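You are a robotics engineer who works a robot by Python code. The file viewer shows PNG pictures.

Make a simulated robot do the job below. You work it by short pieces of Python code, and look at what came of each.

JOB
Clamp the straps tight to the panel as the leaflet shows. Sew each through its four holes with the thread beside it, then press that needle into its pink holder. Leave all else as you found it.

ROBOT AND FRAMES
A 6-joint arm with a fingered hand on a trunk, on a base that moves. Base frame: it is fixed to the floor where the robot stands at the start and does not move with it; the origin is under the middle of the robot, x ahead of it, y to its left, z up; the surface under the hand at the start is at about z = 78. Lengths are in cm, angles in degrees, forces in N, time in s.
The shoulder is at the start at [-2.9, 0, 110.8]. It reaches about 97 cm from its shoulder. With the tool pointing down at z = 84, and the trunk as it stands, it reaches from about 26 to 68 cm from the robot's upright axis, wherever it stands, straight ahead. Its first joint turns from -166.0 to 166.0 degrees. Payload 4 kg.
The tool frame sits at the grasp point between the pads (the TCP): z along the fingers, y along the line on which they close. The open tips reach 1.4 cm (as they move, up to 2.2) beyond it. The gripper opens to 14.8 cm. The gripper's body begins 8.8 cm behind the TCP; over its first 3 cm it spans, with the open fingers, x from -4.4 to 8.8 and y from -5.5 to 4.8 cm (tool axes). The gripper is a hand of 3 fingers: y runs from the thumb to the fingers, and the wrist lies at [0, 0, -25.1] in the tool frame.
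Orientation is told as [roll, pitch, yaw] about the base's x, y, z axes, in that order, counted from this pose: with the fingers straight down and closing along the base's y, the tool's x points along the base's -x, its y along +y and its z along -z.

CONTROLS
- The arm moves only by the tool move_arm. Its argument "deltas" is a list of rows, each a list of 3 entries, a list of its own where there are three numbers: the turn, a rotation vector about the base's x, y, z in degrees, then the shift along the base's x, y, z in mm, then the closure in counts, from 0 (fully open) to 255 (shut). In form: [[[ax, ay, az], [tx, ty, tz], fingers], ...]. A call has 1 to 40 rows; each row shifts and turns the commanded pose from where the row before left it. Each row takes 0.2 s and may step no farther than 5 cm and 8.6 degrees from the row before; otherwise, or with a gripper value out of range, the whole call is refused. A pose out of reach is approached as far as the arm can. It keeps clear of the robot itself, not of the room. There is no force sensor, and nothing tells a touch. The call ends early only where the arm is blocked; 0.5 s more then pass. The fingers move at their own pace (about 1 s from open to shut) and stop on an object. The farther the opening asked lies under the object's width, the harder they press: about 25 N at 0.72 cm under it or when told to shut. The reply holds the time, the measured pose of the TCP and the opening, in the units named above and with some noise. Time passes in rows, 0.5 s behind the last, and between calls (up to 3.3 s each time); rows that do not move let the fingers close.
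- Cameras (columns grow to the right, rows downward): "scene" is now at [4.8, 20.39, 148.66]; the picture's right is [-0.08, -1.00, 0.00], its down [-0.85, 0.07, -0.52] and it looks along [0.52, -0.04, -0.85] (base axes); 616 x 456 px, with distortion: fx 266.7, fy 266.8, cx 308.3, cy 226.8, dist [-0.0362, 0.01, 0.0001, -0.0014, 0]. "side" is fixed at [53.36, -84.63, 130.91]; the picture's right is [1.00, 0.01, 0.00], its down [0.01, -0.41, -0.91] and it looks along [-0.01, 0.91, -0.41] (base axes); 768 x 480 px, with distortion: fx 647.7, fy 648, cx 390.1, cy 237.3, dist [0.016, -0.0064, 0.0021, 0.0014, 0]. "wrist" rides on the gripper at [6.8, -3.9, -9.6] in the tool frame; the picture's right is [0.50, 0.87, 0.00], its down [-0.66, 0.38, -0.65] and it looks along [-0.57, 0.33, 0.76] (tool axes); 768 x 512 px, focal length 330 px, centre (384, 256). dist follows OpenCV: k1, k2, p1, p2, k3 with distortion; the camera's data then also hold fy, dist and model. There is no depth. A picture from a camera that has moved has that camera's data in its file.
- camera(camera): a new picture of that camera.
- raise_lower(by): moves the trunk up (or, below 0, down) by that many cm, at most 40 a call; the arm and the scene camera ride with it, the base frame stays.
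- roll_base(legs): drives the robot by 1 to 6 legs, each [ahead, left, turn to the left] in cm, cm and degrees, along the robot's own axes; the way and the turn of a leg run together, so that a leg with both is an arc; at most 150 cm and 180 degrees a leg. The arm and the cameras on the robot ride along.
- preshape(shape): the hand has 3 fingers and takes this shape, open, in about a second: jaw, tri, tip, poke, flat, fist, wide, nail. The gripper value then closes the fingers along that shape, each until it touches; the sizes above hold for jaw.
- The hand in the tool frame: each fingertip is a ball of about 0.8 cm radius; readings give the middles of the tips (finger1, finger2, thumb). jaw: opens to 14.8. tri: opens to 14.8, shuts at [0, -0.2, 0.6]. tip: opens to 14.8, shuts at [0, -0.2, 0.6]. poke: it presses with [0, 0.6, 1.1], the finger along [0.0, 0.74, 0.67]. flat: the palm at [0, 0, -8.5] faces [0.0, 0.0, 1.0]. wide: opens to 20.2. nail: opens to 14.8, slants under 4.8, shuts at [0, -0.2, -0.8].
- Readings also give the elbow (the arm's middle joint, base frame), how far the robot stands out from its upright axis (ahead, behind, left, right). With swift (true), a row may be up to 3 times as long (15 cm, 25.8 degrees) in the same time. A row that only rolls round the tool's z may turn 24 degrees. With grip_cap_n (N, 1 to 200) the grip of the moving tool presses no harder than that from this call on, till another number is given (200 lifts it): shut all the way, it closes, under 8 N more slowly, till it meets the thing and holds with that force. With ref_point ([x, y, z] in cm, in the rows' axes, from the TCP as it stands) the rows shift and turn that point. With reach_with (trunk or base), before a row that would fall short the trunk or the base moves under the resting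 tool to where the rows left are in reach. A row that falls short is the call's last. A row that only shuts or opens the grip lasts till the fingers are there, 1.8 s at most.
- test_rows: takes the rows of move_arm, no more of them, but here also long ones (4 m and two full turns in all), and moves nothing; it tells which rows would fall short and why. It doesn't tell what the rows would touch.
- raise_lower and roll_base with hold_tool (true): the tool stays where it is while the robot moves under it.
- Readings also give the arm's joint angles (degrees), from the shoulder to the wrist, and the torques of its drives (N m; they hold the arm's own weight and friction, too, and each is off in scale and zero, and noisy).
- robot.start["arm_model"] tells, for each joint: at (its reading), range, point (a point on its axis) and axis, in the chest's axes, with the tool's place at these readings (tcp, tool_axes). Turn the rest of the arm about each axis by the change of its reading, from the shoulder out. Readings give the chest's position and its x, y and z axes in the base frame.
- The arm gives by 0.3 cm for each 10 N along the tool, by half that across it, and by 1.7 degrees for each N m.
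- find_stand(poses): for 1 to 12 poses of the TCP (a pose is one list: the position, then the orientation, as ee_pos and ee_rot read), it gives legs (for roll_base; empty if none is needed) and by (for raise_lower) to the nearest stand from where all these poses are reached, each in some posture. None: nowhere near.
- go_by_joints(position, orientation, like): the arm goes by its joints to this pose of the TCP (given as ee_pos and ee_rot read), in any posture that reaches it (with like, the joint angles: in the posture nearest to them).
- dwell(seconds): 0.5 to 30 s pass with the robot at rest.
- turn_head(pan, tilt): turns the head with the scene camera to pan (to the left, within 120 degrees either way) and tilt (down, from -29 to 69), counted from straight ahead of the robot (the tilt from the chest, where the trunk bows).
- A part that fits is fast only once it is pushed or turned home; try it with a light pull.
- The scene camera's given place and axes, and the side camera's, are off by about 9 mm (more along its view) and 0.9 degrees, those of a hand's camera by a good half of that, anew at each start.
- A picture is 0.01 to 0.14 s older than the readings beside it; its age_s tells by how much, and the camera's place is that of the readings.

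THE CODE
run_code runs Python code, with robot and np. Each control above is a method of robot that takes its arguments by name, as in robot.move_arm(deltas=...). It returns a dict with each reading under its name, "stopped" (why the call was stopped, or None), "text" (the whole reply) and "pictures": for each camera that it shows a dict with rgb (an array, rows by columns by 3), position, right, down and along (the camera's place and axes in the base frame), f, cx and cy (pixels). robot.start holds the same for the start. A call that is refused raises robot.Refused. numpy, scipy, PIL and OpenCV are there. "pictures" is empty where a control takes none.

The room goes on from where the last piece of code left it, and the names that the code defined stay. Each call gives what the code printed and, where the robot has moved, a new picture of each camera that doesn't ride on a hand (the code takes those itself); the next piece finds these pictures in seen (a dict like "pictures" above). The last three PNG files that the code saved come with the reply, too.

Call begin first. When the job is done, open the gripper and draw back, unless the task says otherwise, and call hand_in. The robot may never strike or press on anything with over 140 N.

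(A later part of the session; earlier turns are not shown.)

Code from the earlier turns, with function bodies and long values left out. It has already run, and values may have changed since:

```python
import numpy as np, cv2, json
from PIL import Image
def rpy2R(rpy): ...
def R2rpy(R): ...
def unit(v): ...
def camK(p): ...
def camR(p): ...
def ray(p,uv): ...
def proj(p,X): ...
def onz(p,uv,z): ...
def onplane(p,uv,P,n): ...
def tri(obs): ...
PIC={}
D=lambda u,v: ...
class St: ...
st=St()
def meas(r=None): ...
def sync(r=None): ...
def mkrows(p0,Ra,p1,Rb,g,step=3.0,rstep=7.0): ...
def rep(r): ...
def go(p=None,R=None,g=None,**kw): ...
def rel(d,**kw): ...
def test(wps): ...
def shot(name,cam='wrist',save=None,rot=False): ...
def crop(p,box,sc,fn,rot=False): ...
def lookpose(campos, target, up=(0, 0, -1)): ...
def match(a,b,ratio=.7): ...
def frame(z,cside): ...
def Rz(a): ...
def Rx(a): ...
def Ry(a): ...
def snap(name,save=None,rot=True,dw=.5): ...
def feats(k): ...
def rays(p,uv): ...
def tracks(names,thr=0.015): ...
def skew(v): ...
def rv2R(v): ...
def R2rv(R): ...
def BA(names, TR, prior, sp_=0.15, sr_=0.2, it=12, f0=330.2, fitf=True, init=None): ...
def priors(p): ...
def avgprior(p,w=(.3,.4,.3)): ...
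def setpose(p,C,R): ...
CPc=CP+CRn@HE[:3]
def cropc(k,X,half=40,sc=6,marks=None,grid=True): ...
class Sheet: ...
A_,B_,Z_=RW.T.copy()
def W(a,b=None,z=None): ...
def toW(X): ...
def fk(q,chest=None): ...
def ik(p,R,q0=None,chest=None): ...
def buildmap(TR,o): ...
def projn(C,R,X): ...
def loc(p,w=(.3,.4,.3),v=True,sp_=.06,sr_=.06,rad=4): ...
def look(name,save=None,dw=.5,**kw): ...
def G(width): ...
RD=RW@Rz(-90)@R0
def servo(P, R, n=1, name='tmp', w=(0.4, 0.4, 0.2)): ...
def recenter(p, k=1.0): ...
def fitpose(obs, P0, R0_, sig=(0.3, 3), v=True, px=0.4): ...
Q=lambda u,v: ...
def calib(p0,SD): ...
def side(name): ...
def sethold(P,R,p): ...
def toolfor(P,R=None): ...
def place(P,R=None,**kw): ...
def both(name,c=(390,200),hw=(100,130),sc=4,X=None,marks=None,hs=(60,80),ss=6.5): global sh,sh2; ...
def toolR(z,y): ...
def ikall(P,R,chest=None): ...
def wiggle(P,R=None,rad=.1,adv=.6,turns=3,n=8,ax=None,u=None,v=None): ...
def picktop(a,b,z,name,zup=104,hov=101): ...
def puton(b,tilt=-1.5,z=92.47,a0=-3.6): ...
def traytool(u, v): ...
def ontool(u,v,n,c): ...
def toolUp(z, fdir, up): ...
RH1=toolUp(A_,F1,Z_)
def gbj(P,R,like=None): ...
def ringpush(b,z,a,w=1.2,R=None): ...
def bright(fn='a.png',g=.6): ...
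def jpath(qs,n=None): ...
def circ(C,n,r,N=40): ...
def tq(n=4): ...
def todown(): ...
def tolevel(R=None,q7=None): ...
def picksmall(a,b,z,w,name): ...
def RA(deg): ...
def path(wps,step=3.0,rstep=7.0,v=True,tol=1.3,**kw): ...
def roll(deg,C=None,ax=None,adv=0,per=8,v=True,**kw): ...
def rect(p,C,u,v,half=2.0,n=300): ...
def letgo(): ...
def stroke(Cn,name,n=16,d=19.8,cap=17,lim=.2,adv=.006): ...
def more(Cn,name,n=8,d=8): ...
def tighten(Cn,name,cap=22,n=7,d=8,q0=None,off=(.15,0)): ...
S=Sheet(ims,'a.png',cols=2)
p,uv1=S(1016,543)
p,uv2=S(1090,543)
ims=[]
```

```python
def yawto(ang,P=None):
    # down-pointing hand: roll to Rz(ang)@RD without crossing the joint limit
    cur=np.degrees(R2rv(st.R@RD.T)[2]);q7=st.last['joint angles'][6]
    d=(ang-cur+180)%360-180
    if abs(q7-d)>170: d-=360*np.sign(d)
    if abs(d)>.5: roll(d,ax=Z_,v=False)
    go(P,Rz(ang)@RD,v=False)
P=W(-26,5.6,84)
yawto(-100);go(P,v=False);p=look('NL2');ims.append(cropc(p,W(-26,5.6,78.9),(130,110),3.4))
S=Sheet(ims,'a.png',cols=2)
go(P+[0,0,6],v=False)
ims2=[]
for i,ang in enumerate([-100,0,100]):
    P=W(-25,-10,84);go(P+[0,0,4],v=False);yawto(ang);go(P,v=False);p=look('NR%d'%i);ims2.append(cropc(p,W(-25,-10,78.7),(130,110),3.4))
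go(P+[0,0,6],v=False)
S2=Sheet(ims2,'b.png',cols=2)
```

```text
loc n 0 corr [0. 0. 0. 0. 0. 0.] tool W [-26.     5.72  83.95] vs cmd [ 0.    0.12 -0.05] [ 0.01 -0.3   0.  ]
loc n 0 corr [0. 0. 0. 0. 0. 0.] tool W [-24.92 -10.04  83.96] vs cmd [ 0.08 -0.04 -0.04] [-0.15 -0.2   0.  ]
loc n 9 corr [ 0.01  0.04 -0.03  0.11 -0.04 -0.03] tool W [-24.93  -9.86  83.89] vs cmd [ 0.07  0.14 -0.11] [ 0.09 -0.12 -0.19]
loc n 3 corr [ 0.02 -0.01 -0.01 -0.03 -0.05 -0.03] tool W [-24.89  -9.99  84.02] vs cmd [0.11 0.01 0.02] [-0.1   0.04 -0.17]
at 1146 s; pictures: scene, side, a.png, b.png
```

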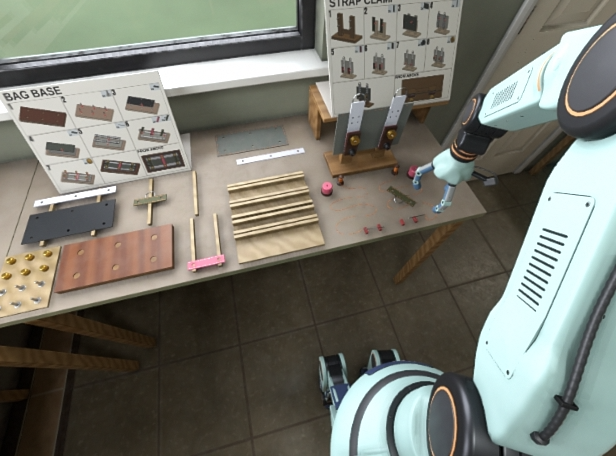

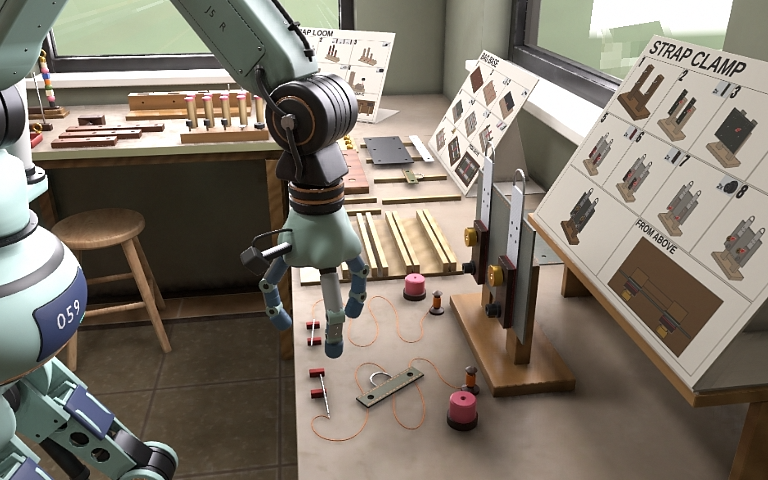

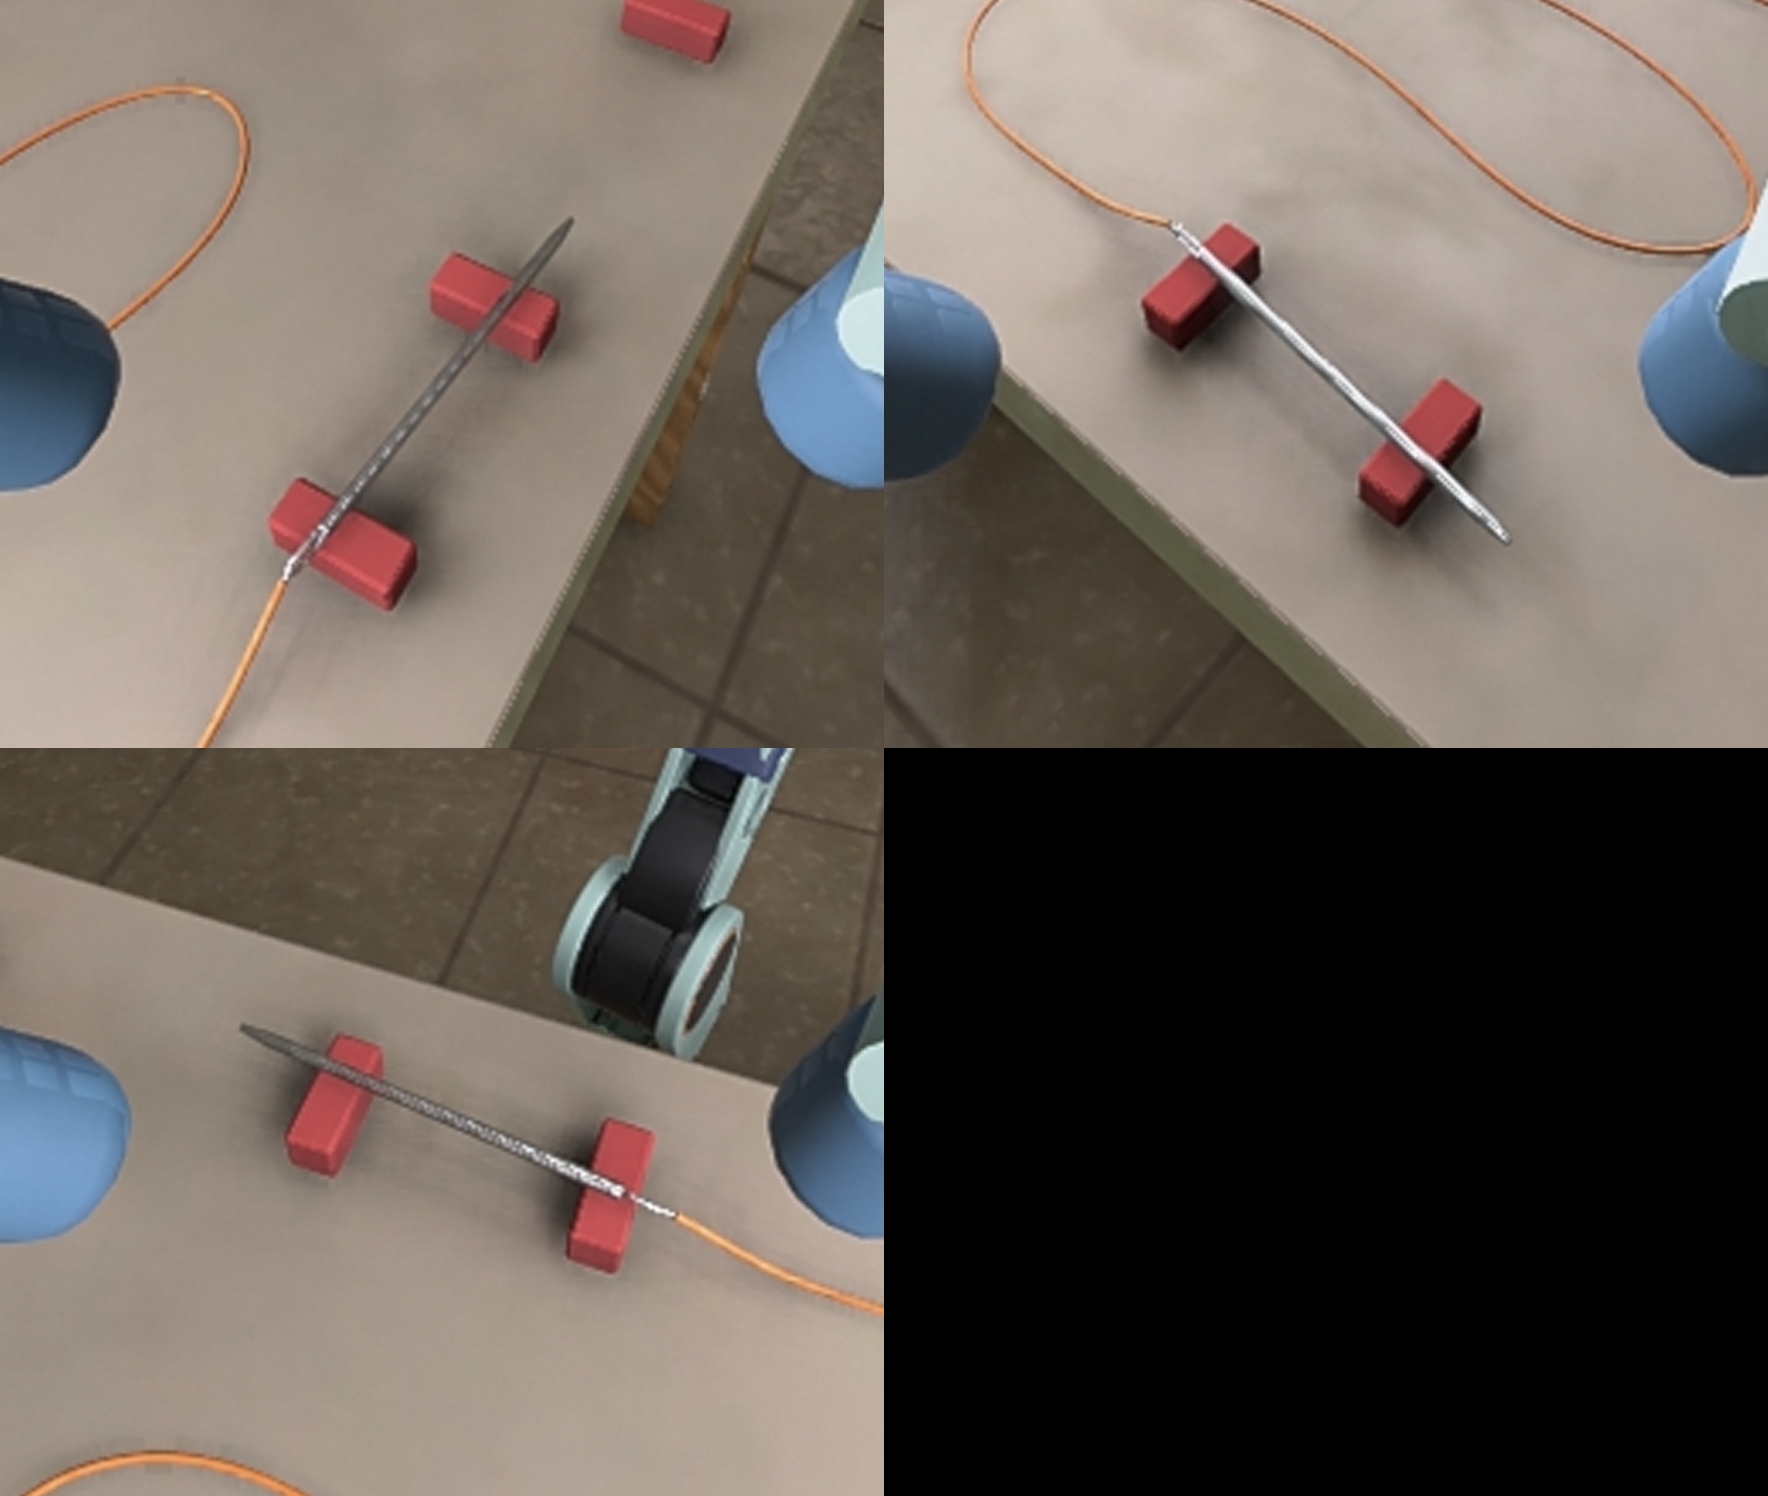

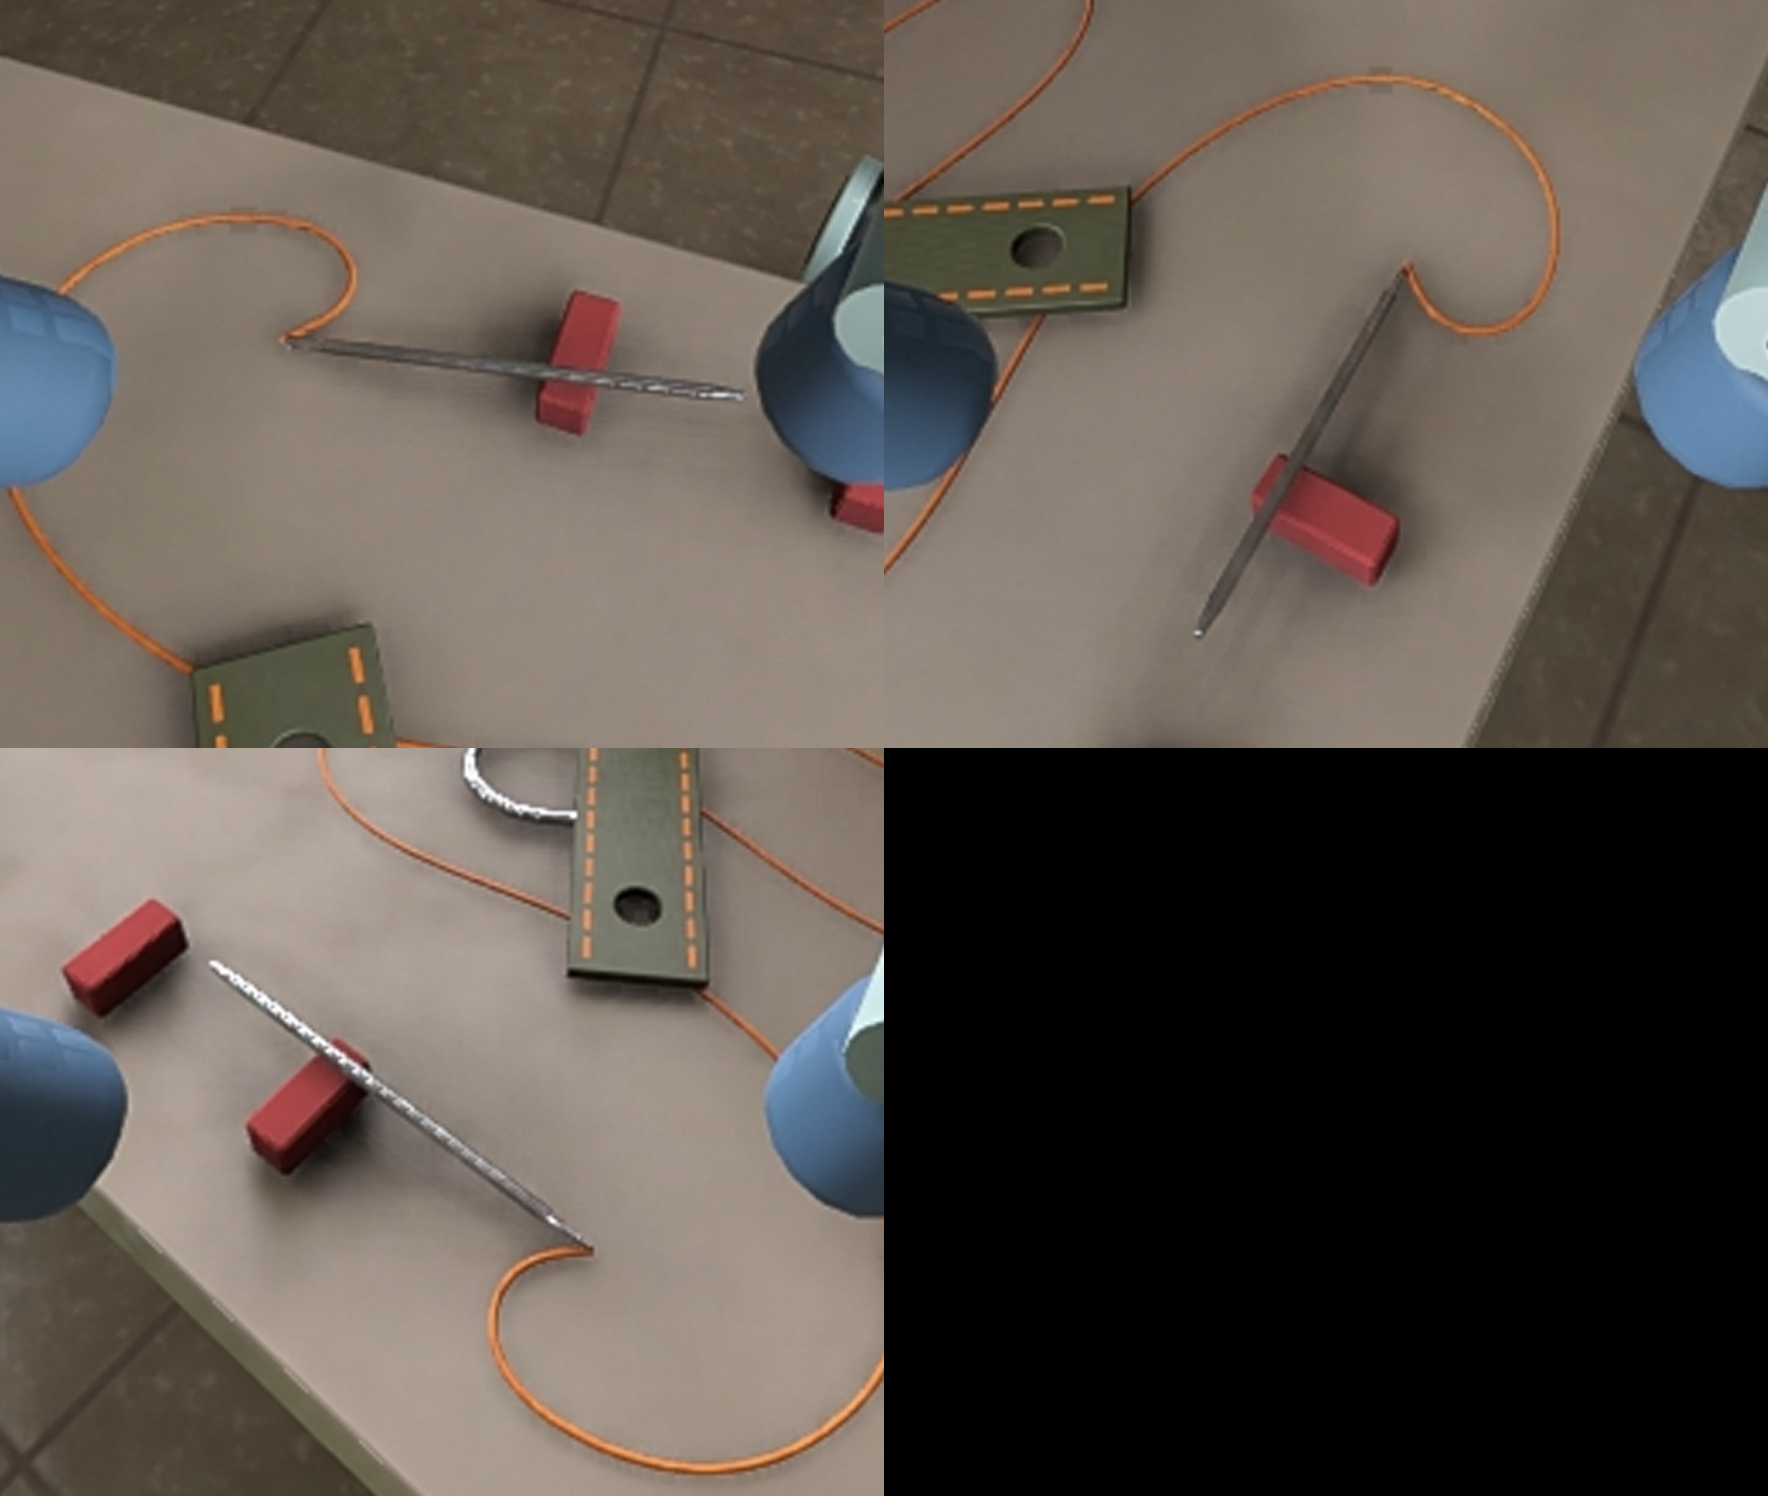

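```python
def T(S,pts,name=None):
    X,e=tri([S(*q) for q in pts]);print(name,np.round(toW(X),2),np.round(np.abs(e).max(),1));return X
nLt=T(S,[(572,219),(1508,542),(241,1027)],'L tip');nLe=T(S,[(286,579),(1173,224),(677,1216)],'L eye');print(np.linalg.norm(nLt-nLe))
nRt=T(S2,[(743,397),(1199,634),(211,963)],'R tip');nRe=T(S2,[(280,342),(1408,263),(592,1251)],'R eye');print(np.linalg.norm(nRt-nRe))
for nm,Sx,pts in (('L blk tip',S,[(453,253),(558,297),(540,340),(432,283)]),('L blk eye',S,[(302,478),(415,543),(393,585),(271,511)]),('R blk',S2,[(1283,455),(1398,517),(1377,562),(1253,487)])):
    print(nm,[np.round(toW(onplane(*Sx(*q),W(0,0,78.8),Z_)),2) for q in pts])
p,u1=S(393,432);p,u2=S(410,444);print('dia',np.linalg.norm(onplane(p,u1,W(0,0,78.9),Z_)-onplane(p,u2,W(0,0,78.9),Z_)))
Image.fromarray(np.vstack([np.hstack([cropc(PIC[k],(385,215),(110,100),3)[0] for k in ['h_jaw255','h_tip255','h_nail255']])])).save('a.png')
```

```text
L tip [-26.44   2.1   79.  ] 1.2
L eye [-25.68   9.2   79.02] 1.8
7.142352964173409
R tip [-25.61  -5.79  79.63] 0.3
R eye [-24.97 -12.76  78.1 ] 0.2
7.16887007482706
L blk tip [array([-25.04,   3.59,  78.8 ]), array([-26.89,   3.51,  78.8 ]), array([-26.99,   4.33,  78.8 ]), array([-25.04,   4.26,  78.8 ])]
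L blk eye [array([-25.08,   7.94,  78.8 ]), array([-26.93,   7.95,  78.8 ]), array([-26.96,   8.57,  78.8 ]), array([-24.98,   8.54,  78.8 ])]
R blk [array([-25.1 ,  -8.56,  78.8 ]), array([-26.93,  -8.56,  78.8 ]), array([-26.96,  -7.89,  78.8 ]), array([-24.98,  -7.95,  78.8 ])]
dia 0.3083744242466206
at 1146 s; pictures: a.png
```

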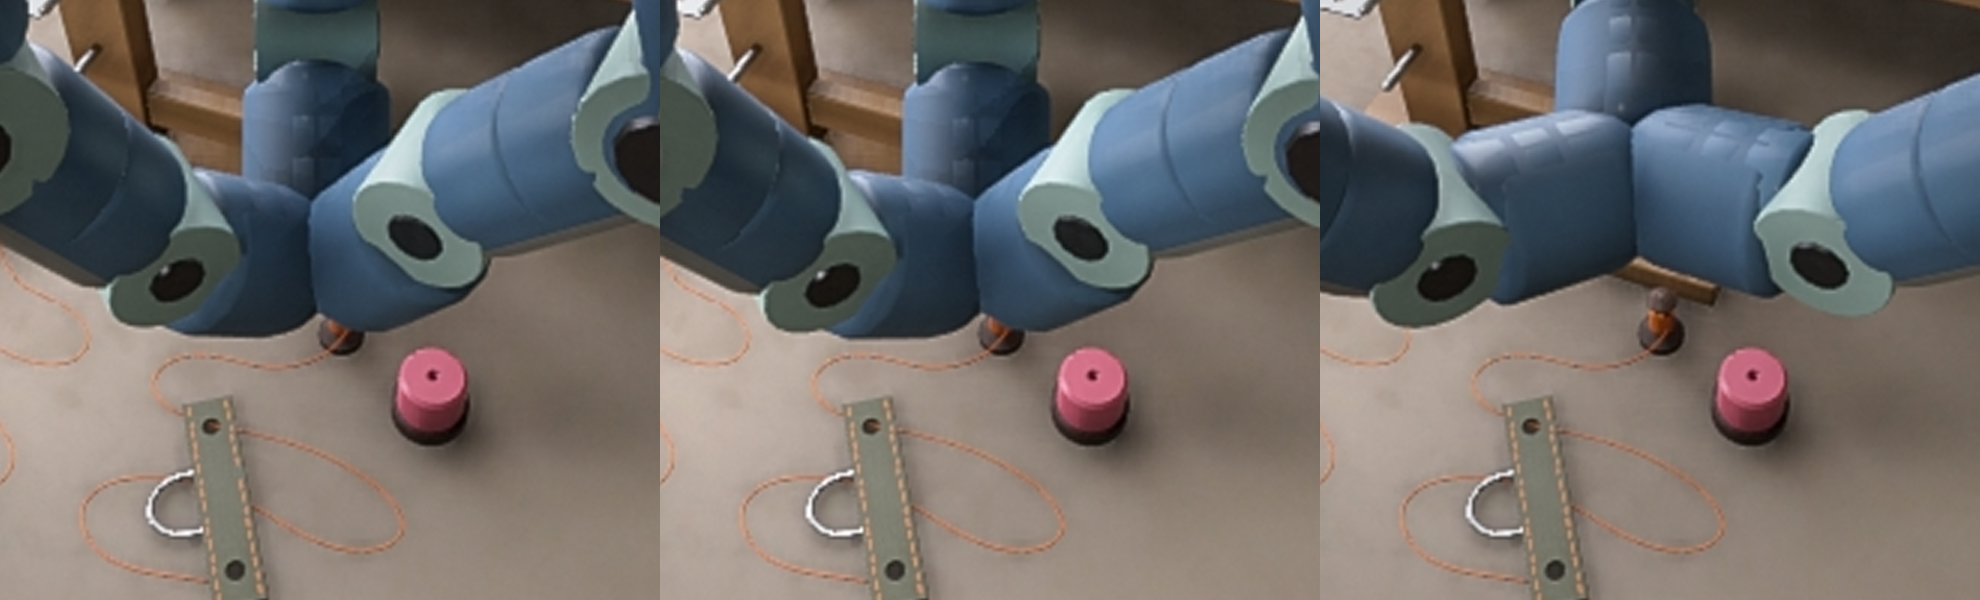

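```python
def ortho(p,a0=-30,a1=-3,b0=-20,b1=20,z=78.07,sc=30):
    bb=np.arange(b1,b0,-1/sc);aa=np.arange(a1,a0,-1/sc);Bm,Am=np.meshgrid(bb,aa)
    X=W(0,0,z)+Am[...,None]*A_+Bm[...,None]*B_
    uv=proj(p,X.reshape(-1,3)).reshape(*Am.shape,2).astype(np.float32)
    return cv2.remap(np.ascontiguousarray(p['rgb']),uv[...,0],uv[...,1],cv2.INTER_CUBIC)
go(W(-25,-5,95),v=False);yawto(0);go(g=0,v=False)
go(W(-17,-4,92),v=False);p=look('TL');o1=ortho(p)
go(W(-17,-19,92),v=False);p=look('TR');o2=ortho(p)
Image.fromarray(np.vstack([o1,o2])).save('a.png')
```

```text
loc n 4 corr [ 0.01  0.03 -0.01  0.03 -0.01 -0.01] tool W [-16.89  -3.89  91.92] vs cmd [ 0.11  0.11 -0.08] [ 0.03  0.12 -0.26]
loc n 5 corr [-0.02 -0.01 -0.01  0.07  0.01 -0.05] tool W [-16.99 -18.95  91.95] vs cmd [ 0.01  0.05 -0.05] [ 0.06  0.12 -0.28]
at 1155 s; pictures: scene, side, a.png
```

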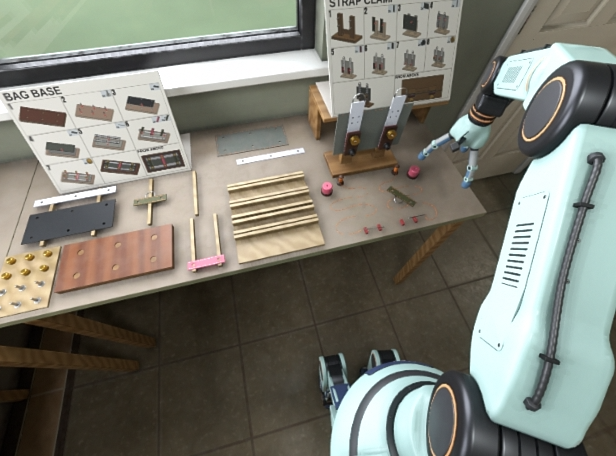

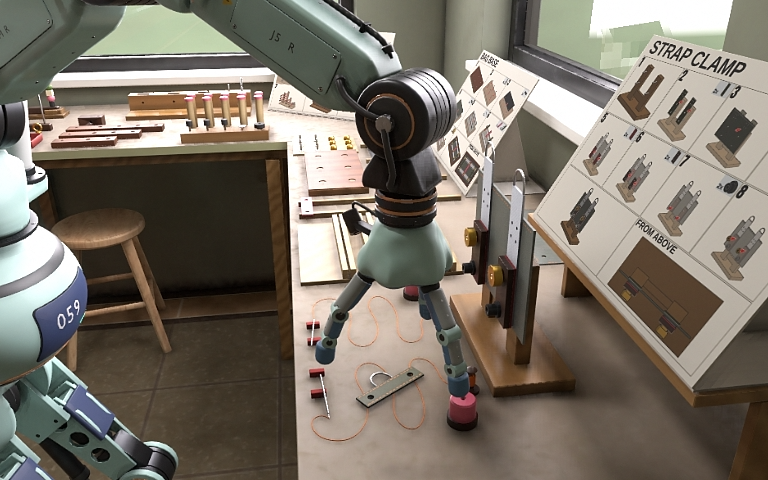

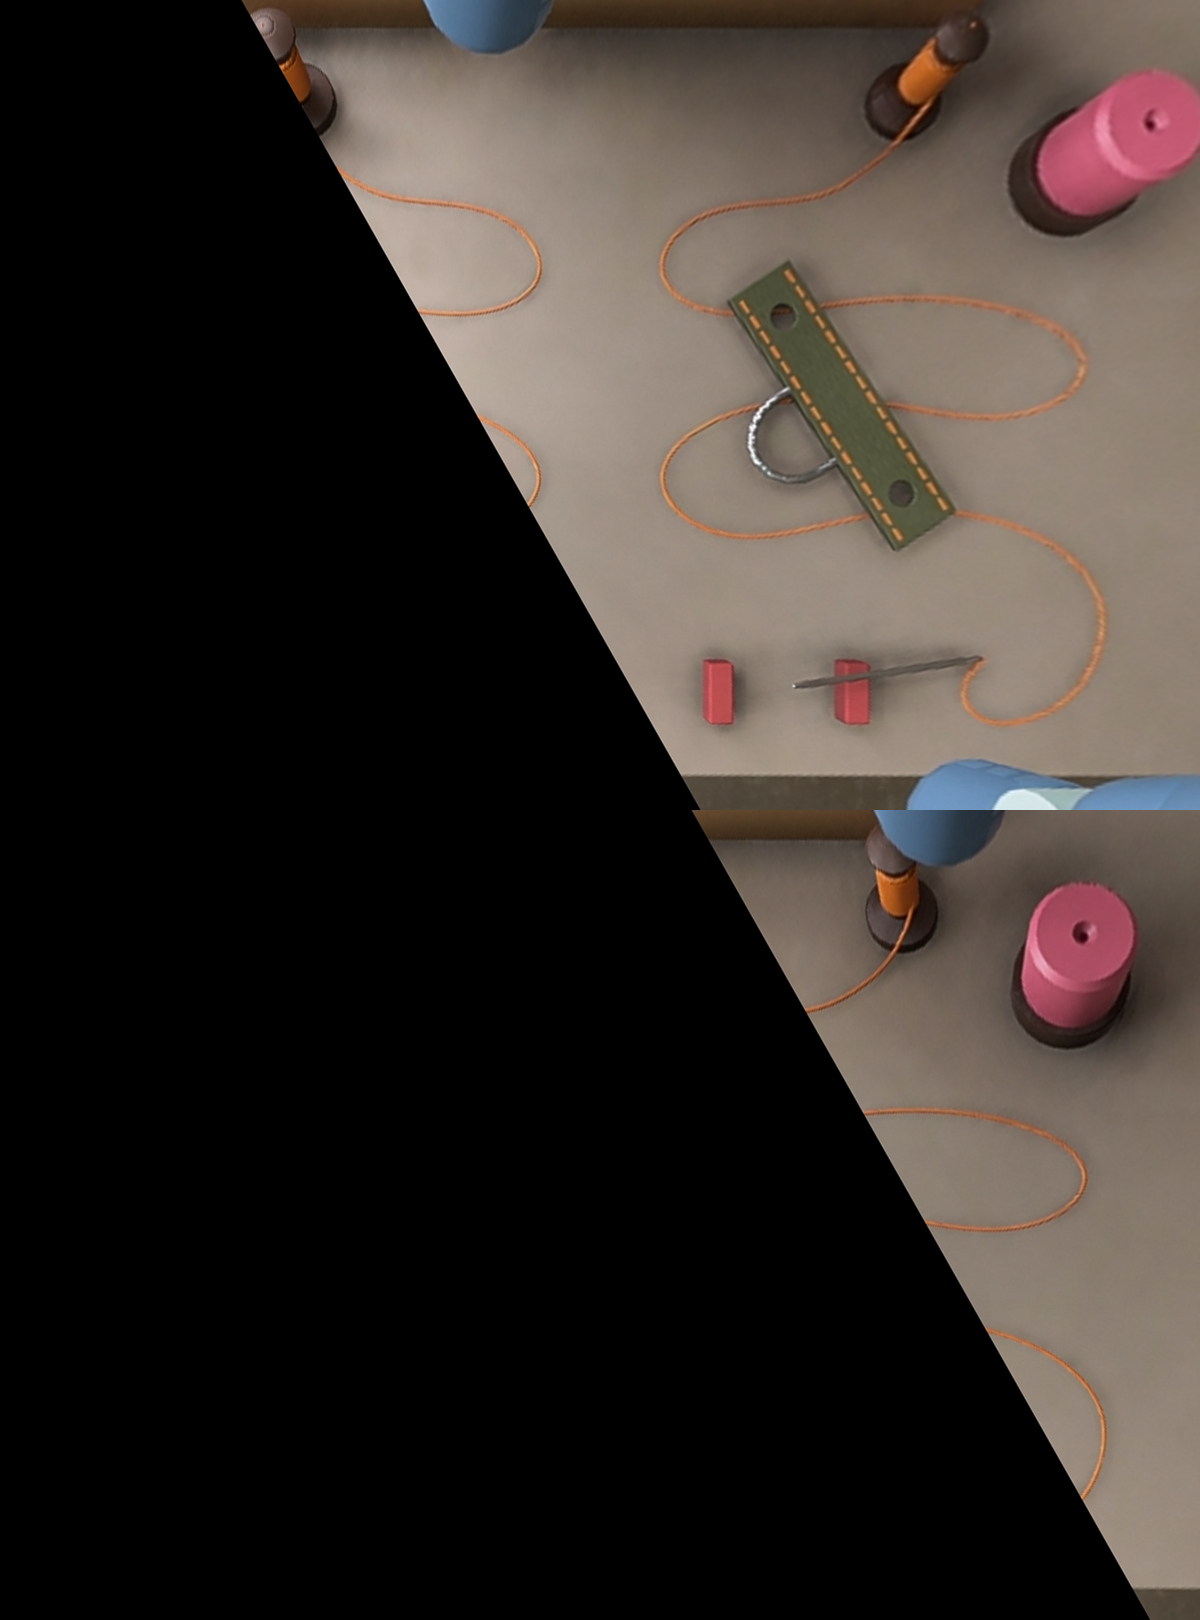

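```python
pl=np.array([(912,115),(890,150),(850,180),(810,198),(760,203),(710,212),(675,235),(661,268),(672,297),(700,311),(730,314),(822,306),(880,299),(940,298),(1000,306),(1050,322),(1078,345),(1084,370),(1070,398),(1030,413),(980,418),(930,411),(888,405),(790,402),(745,410),(700,424),(672,448),(662,478),(672,508),(705,529),(750,537),(800,533),(865,518),(955,514),(1010,523),(1060,548),(1092,582),(1104,622),(1095,668),(1065,703),(1020,722),(985,720),(964,698),(968,675),(982,659)])
print(np.linalg.norm(np.diff(pl,axis=0),axis=1).sum()/30)
path([(W(-21,-19,93),None,G(8)),(W(-21,16,93),None)],v=False);p=look('TL2');Image.fromarray(ortho(p)).save('a.png')
```

```text
68.13839141226852
loc n 13 corr [-0.    0.02  0.02 -0.03  0.03 -0.02] tool W [-20.82  15.97  92.96] vs cmd [ 0.18 -0.03 -0.04] [ 0.04  0.1  -0.27]
at 1159 s; pictures: scene, side, a.png
```

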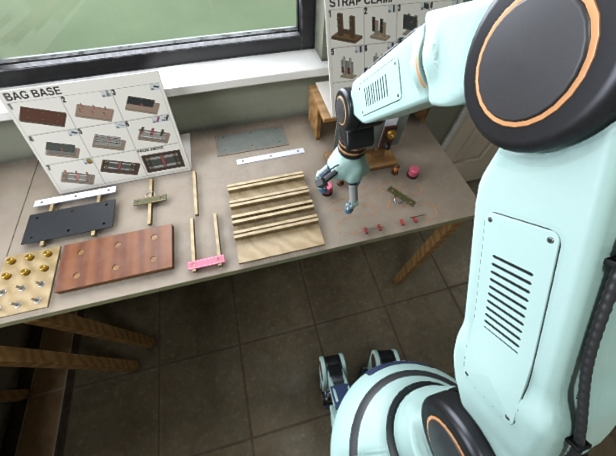

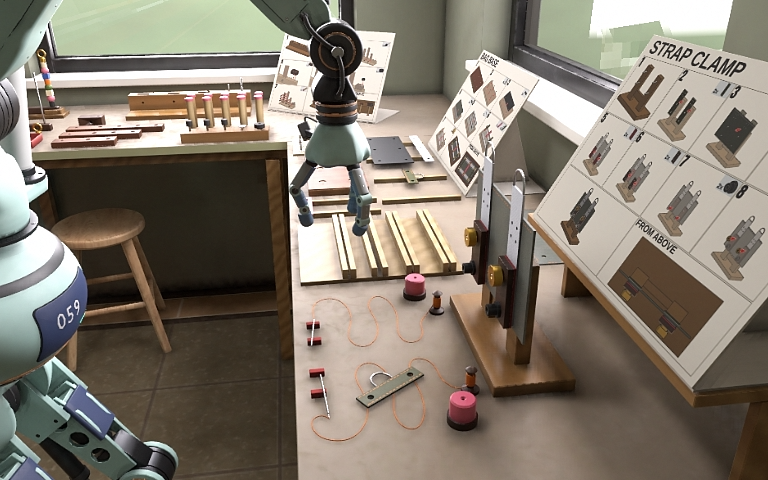

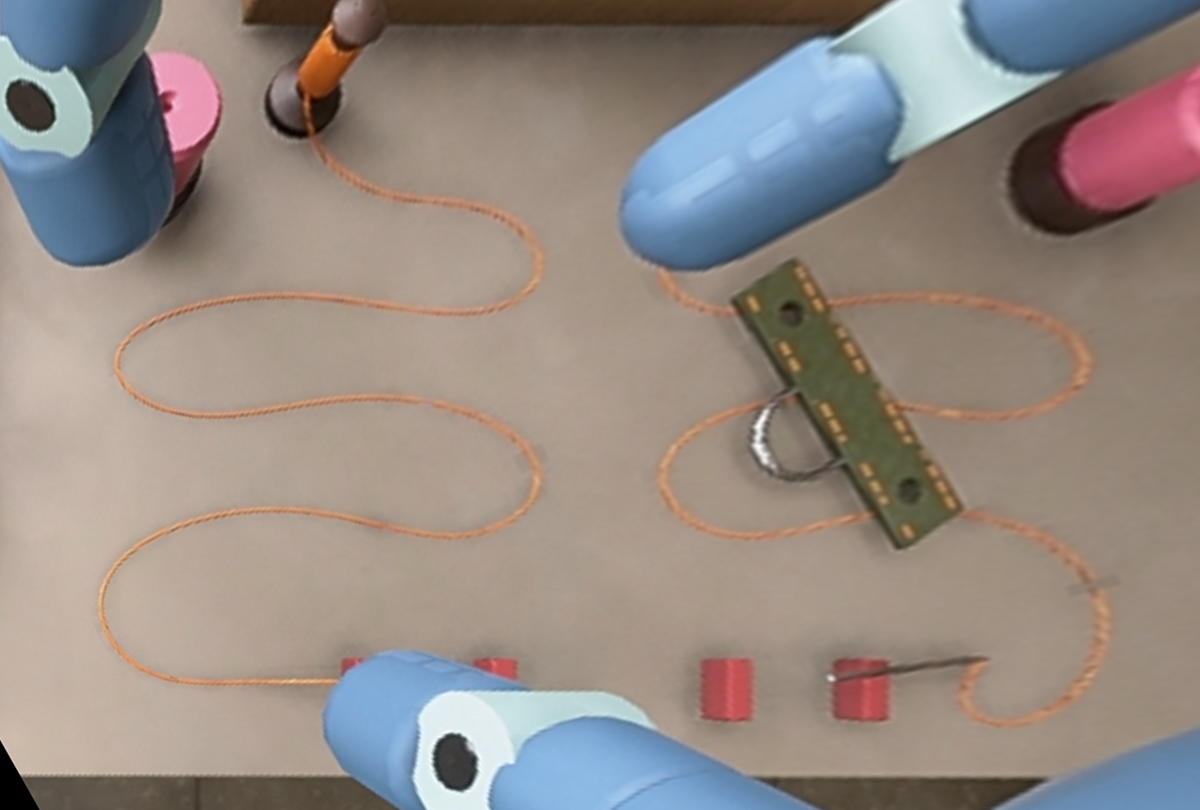

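```python
def toolX(x,z):
    x=unit(x);z=np.array(z,float);z=unit(z-x*np.dot(x,z));return np.array([x,np.cross(z,x),z]).T
dn=unit(nLe-nLt);Rn=toolX(dn,-Z_)
Cg=nLt+dn*(6.12-toW(nLt)[1])/np.dot(dn,B_);print(toW(Cg))
NG=np.array([0,-.33,.52])   # needle's place in the tool frame
Pg=Cg-Rn@NG
go(Pg+[0,0,6],Rn,G(1.2),v=False,grip_cap_n=8);go(Pg+[0,0,2.0],v=False);p=look('gl0');print(st.last['fingertips'],st.last['grip_width'])
print([np.round(p['TR'].T@(X-p['TP']),2) for X in (nLt,nLe)])
S=Sheet([cropc(p,(385,225),(130,120),4,marks=[nLt,nLe,Cg]),],'a.png')
```

```text
[-26.01   6.12  79.01]
loc n 15 corr [ 0.    0.05 -0.03  0.13 -0.03 -0.03] tool W [-25.58   6.18  81.49] vs cmd [ 0.1   0.1  -0.04] [ 0.29 -0.14 -0.1 ]
[[1.16, 0.69, 0.64], [-1.14, 0.66, 0.62], [-0.05, -1.31, 0.63]] 1.1
[array([-4.17, -0.41,  2.45]), array([ 2.97, -0.43,  2.49])]
at 1162 s; pictures: scene, side, a.png
```

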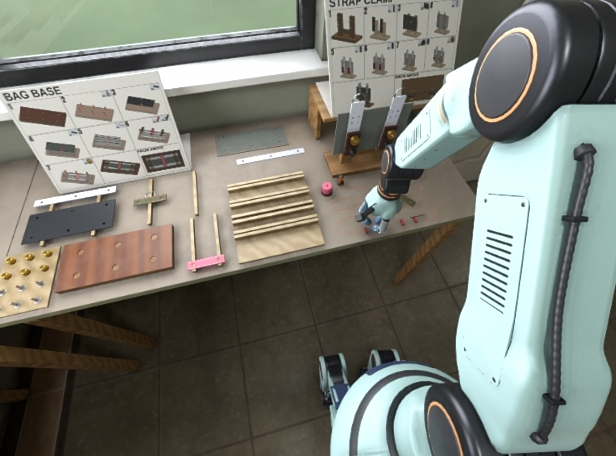

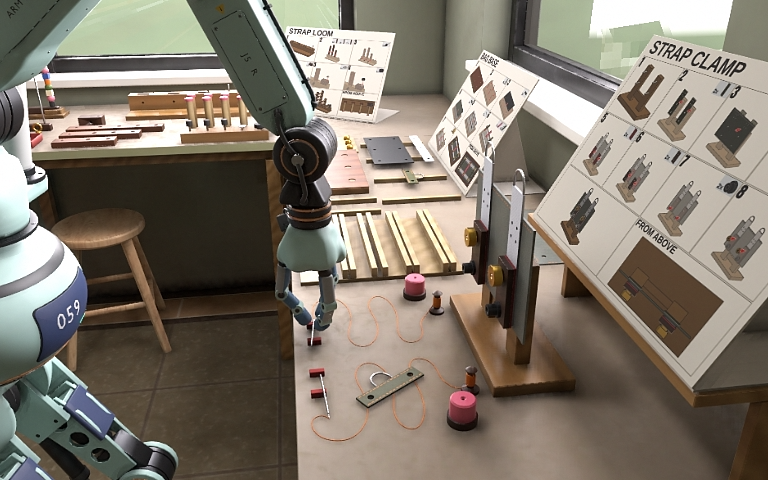

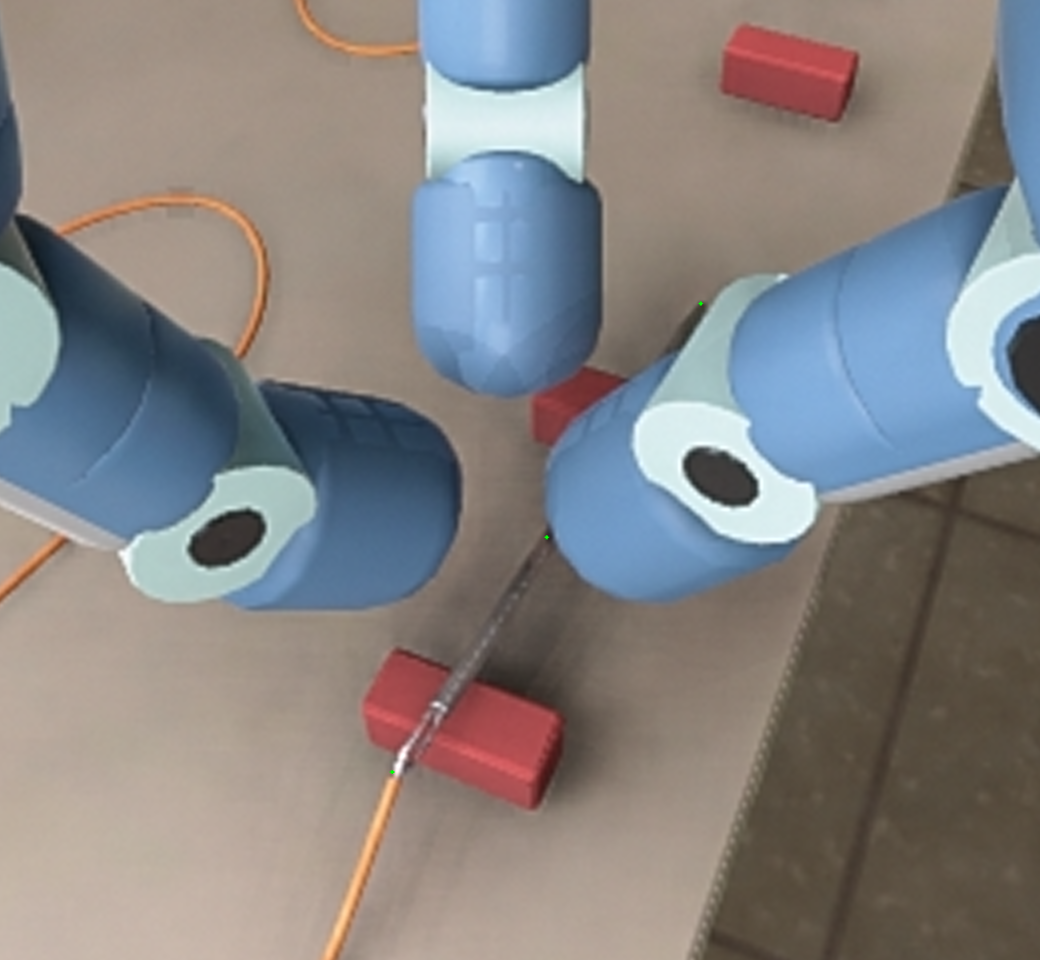

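```python
recenter(p,.9)
go(Pg+[0,0,.6],Rn,step=.5,v=False);p=look('gl1');i1=cropc(p,(385,215),(100,100),3.5,marks=[nLt,nLe,Cg])
go(Pg,Rn,step=.3,v=False);p=look('gl2');i2=cropc(p,(385,215),(100,100),3.5,marks=[nLt,nLe,Cg]);print(st.last['fingertips'],st.last['grip_width'])
print([np.round(p['TR'].T@(X-p['TP']),2) for X in (nLt,nLe)])
S=Sheet([i1,i2],'a.png')
```

```text
loc n 16 corr [ 0.03  0.04 -0.01 -0.02 -0.    0.02] tool W [-25.65   6.1   80.16] vs cmd [0.03 0.01 0.03] [-0.14  0.02 -0.1 ]
loc n 10 corr [ 0.02  0.04  0.04 -0.    0.01 -0.01] tool W [-25.61   6.1   79.66] vs cmd [0.07 0.02 0.13] [-0.17 -0.07 -0.12]
[[1.15, 0.73, 0.48], [-0.96, 0.57, 0.63], [-0.05, -1.31, 0.63]] 1.09
[array([-4.07, -0.39,  0.66]), array([ 3.07, -0.4 ,  0.64])]
at 1165 s; pictures: scene, side, a.png
```

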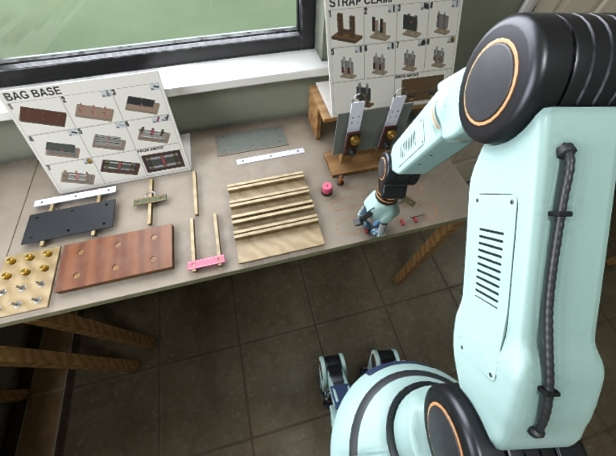

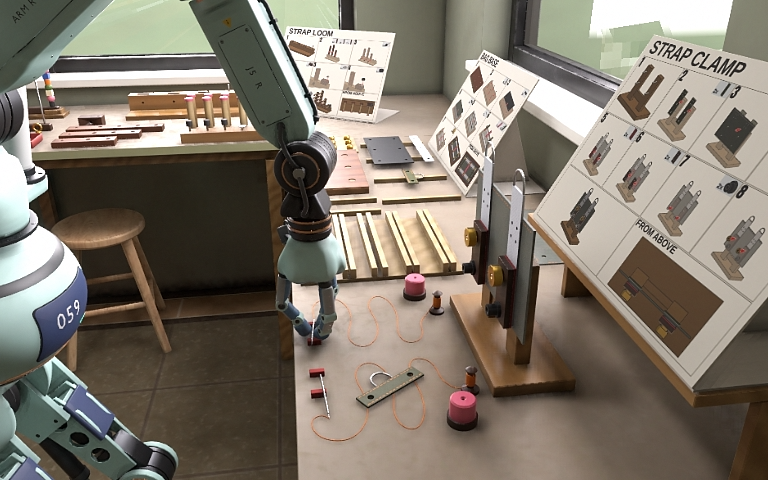

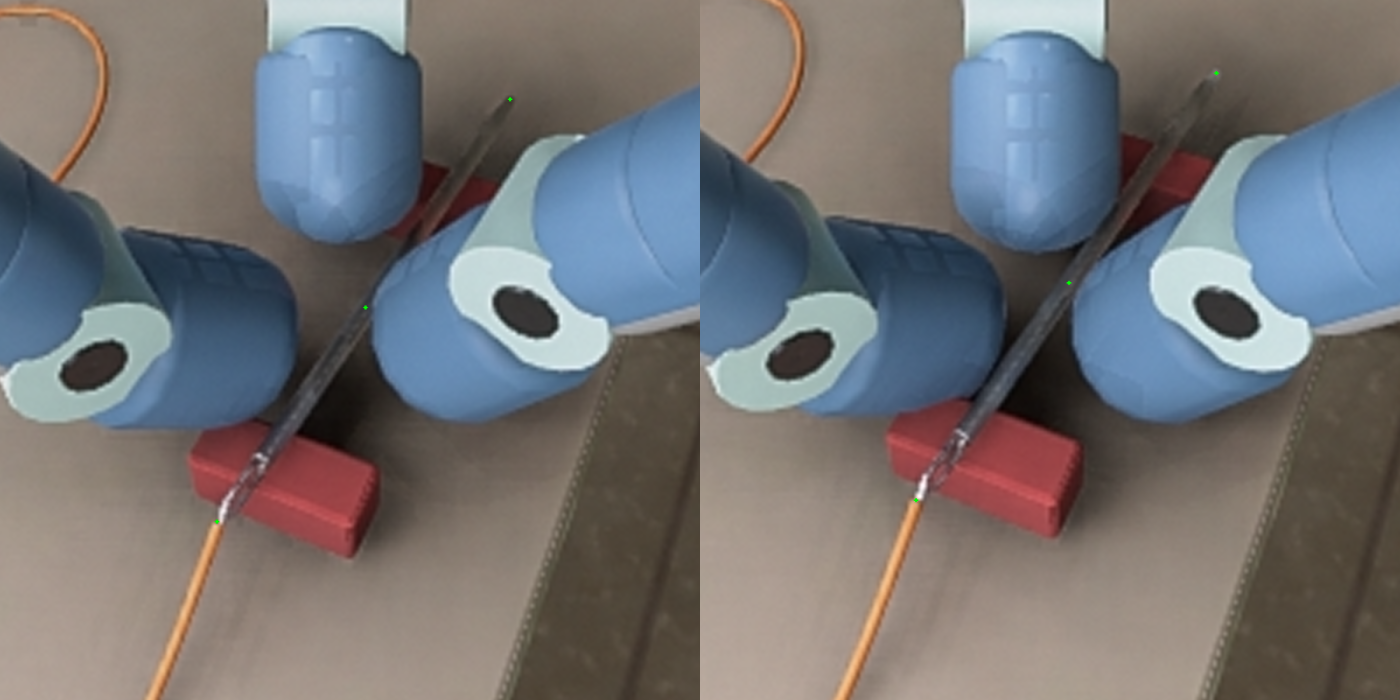

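```python
rel([0,0,-.1],v=False)
go(g=255,grip_cap_n=8,v=False);p=look('gl3');i1=cropc(p,(385,215),(100,100),3.5,marks=[nLt,nLe,Cg]);print(st.last['fingertips'],st.last['grip_width'])
rel([0,0,1.2],step=.3,v=False);p=look('gl4');i2=cropc(p,(385,215),(100,100),3.5);print(st.last['fingertips'],st.last['grip_width'])
S=Sheet([i1,i2],'a.png')
```

```text
loc n 15 corr [ 0.   -0.01  0.01 -0.04 -0.    0.01] tool W [-25.64   6.1   79.44] vs cmd [0.04 0.02 0.01] [-0.15  0.01 -0.12]
[[0.64, 0.31, 0.49], [-0.52, 0.38, 0.59], [0.05, -0.58, 0.48]] 0.0
loc n 12 corr [-0.01 -0.    0.   -0.    0.02 -0.03] tool W [-25.57   6.05  80.71] vs cmd [ 0.11 -0.04  0.07] [-0.14  0.02 -0.14]
[[0.64, 0.31, 0.49], [-0.39, 0.15, 0.49], [-0.01, -0.51, 0.56]] 0.0
at 1169 s; pictures: scene, side, a.png
```

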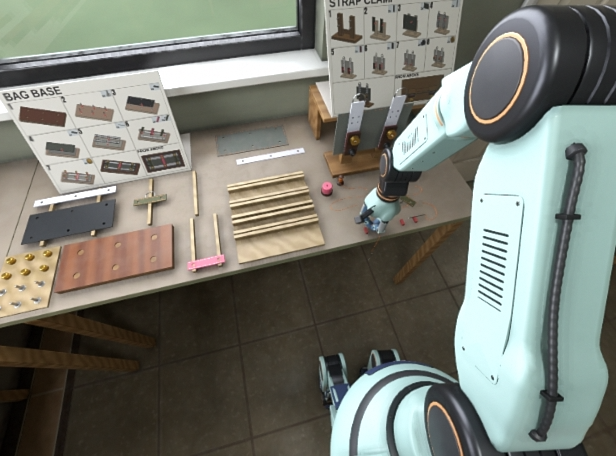

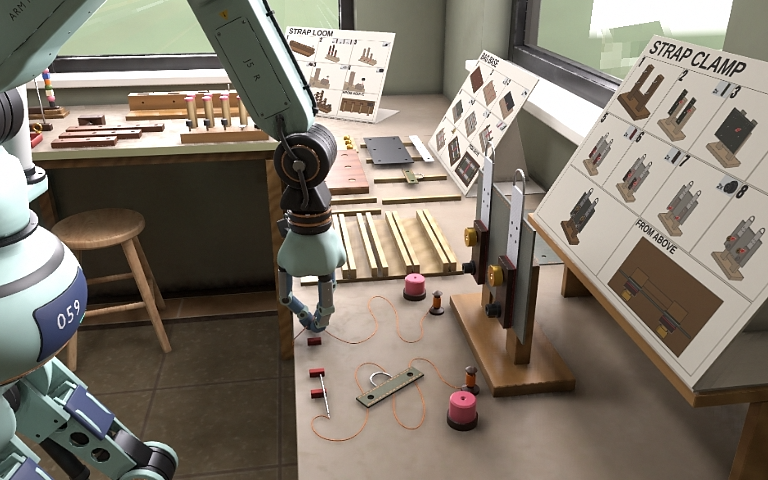

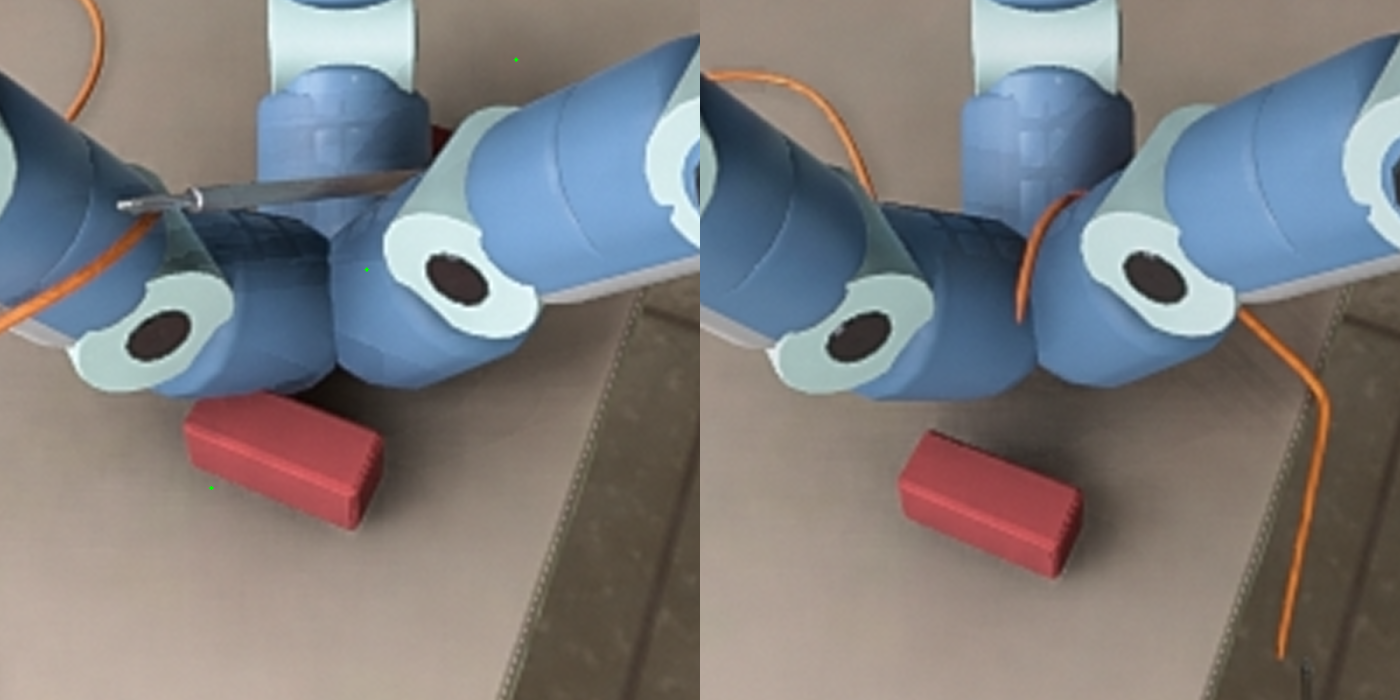

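```python
p=look('gl5');d=side('gl5s')
a=cv2.resize(np.ascontiguousarray(p['rgb'][::-1,::-1]),None,fx=1.6,fy=1.6,interpolation=cv2.INTER_CUBIC)
b=cropc(d,(310,370),(60,82),5)[0]
Image.fromarray(np.hstack([a[:819],b[:819]])).save('a.png')
s=shot('gl5c','scene');Image.fromarray(cropc(s,(375,240),(60,50),8)[0]).save('b.png')
```

```text
loc n 14 corr [-0.01  0.01 -0.    0.01  0.02 -0.03] tool W [-25.56   6.06  80.7 ] vs cmd [ 0.12 -0.02  0.07] [-0.13  0.02 -0.13]
at 1171 s; pictures: scene, side, a.png, b.png
```

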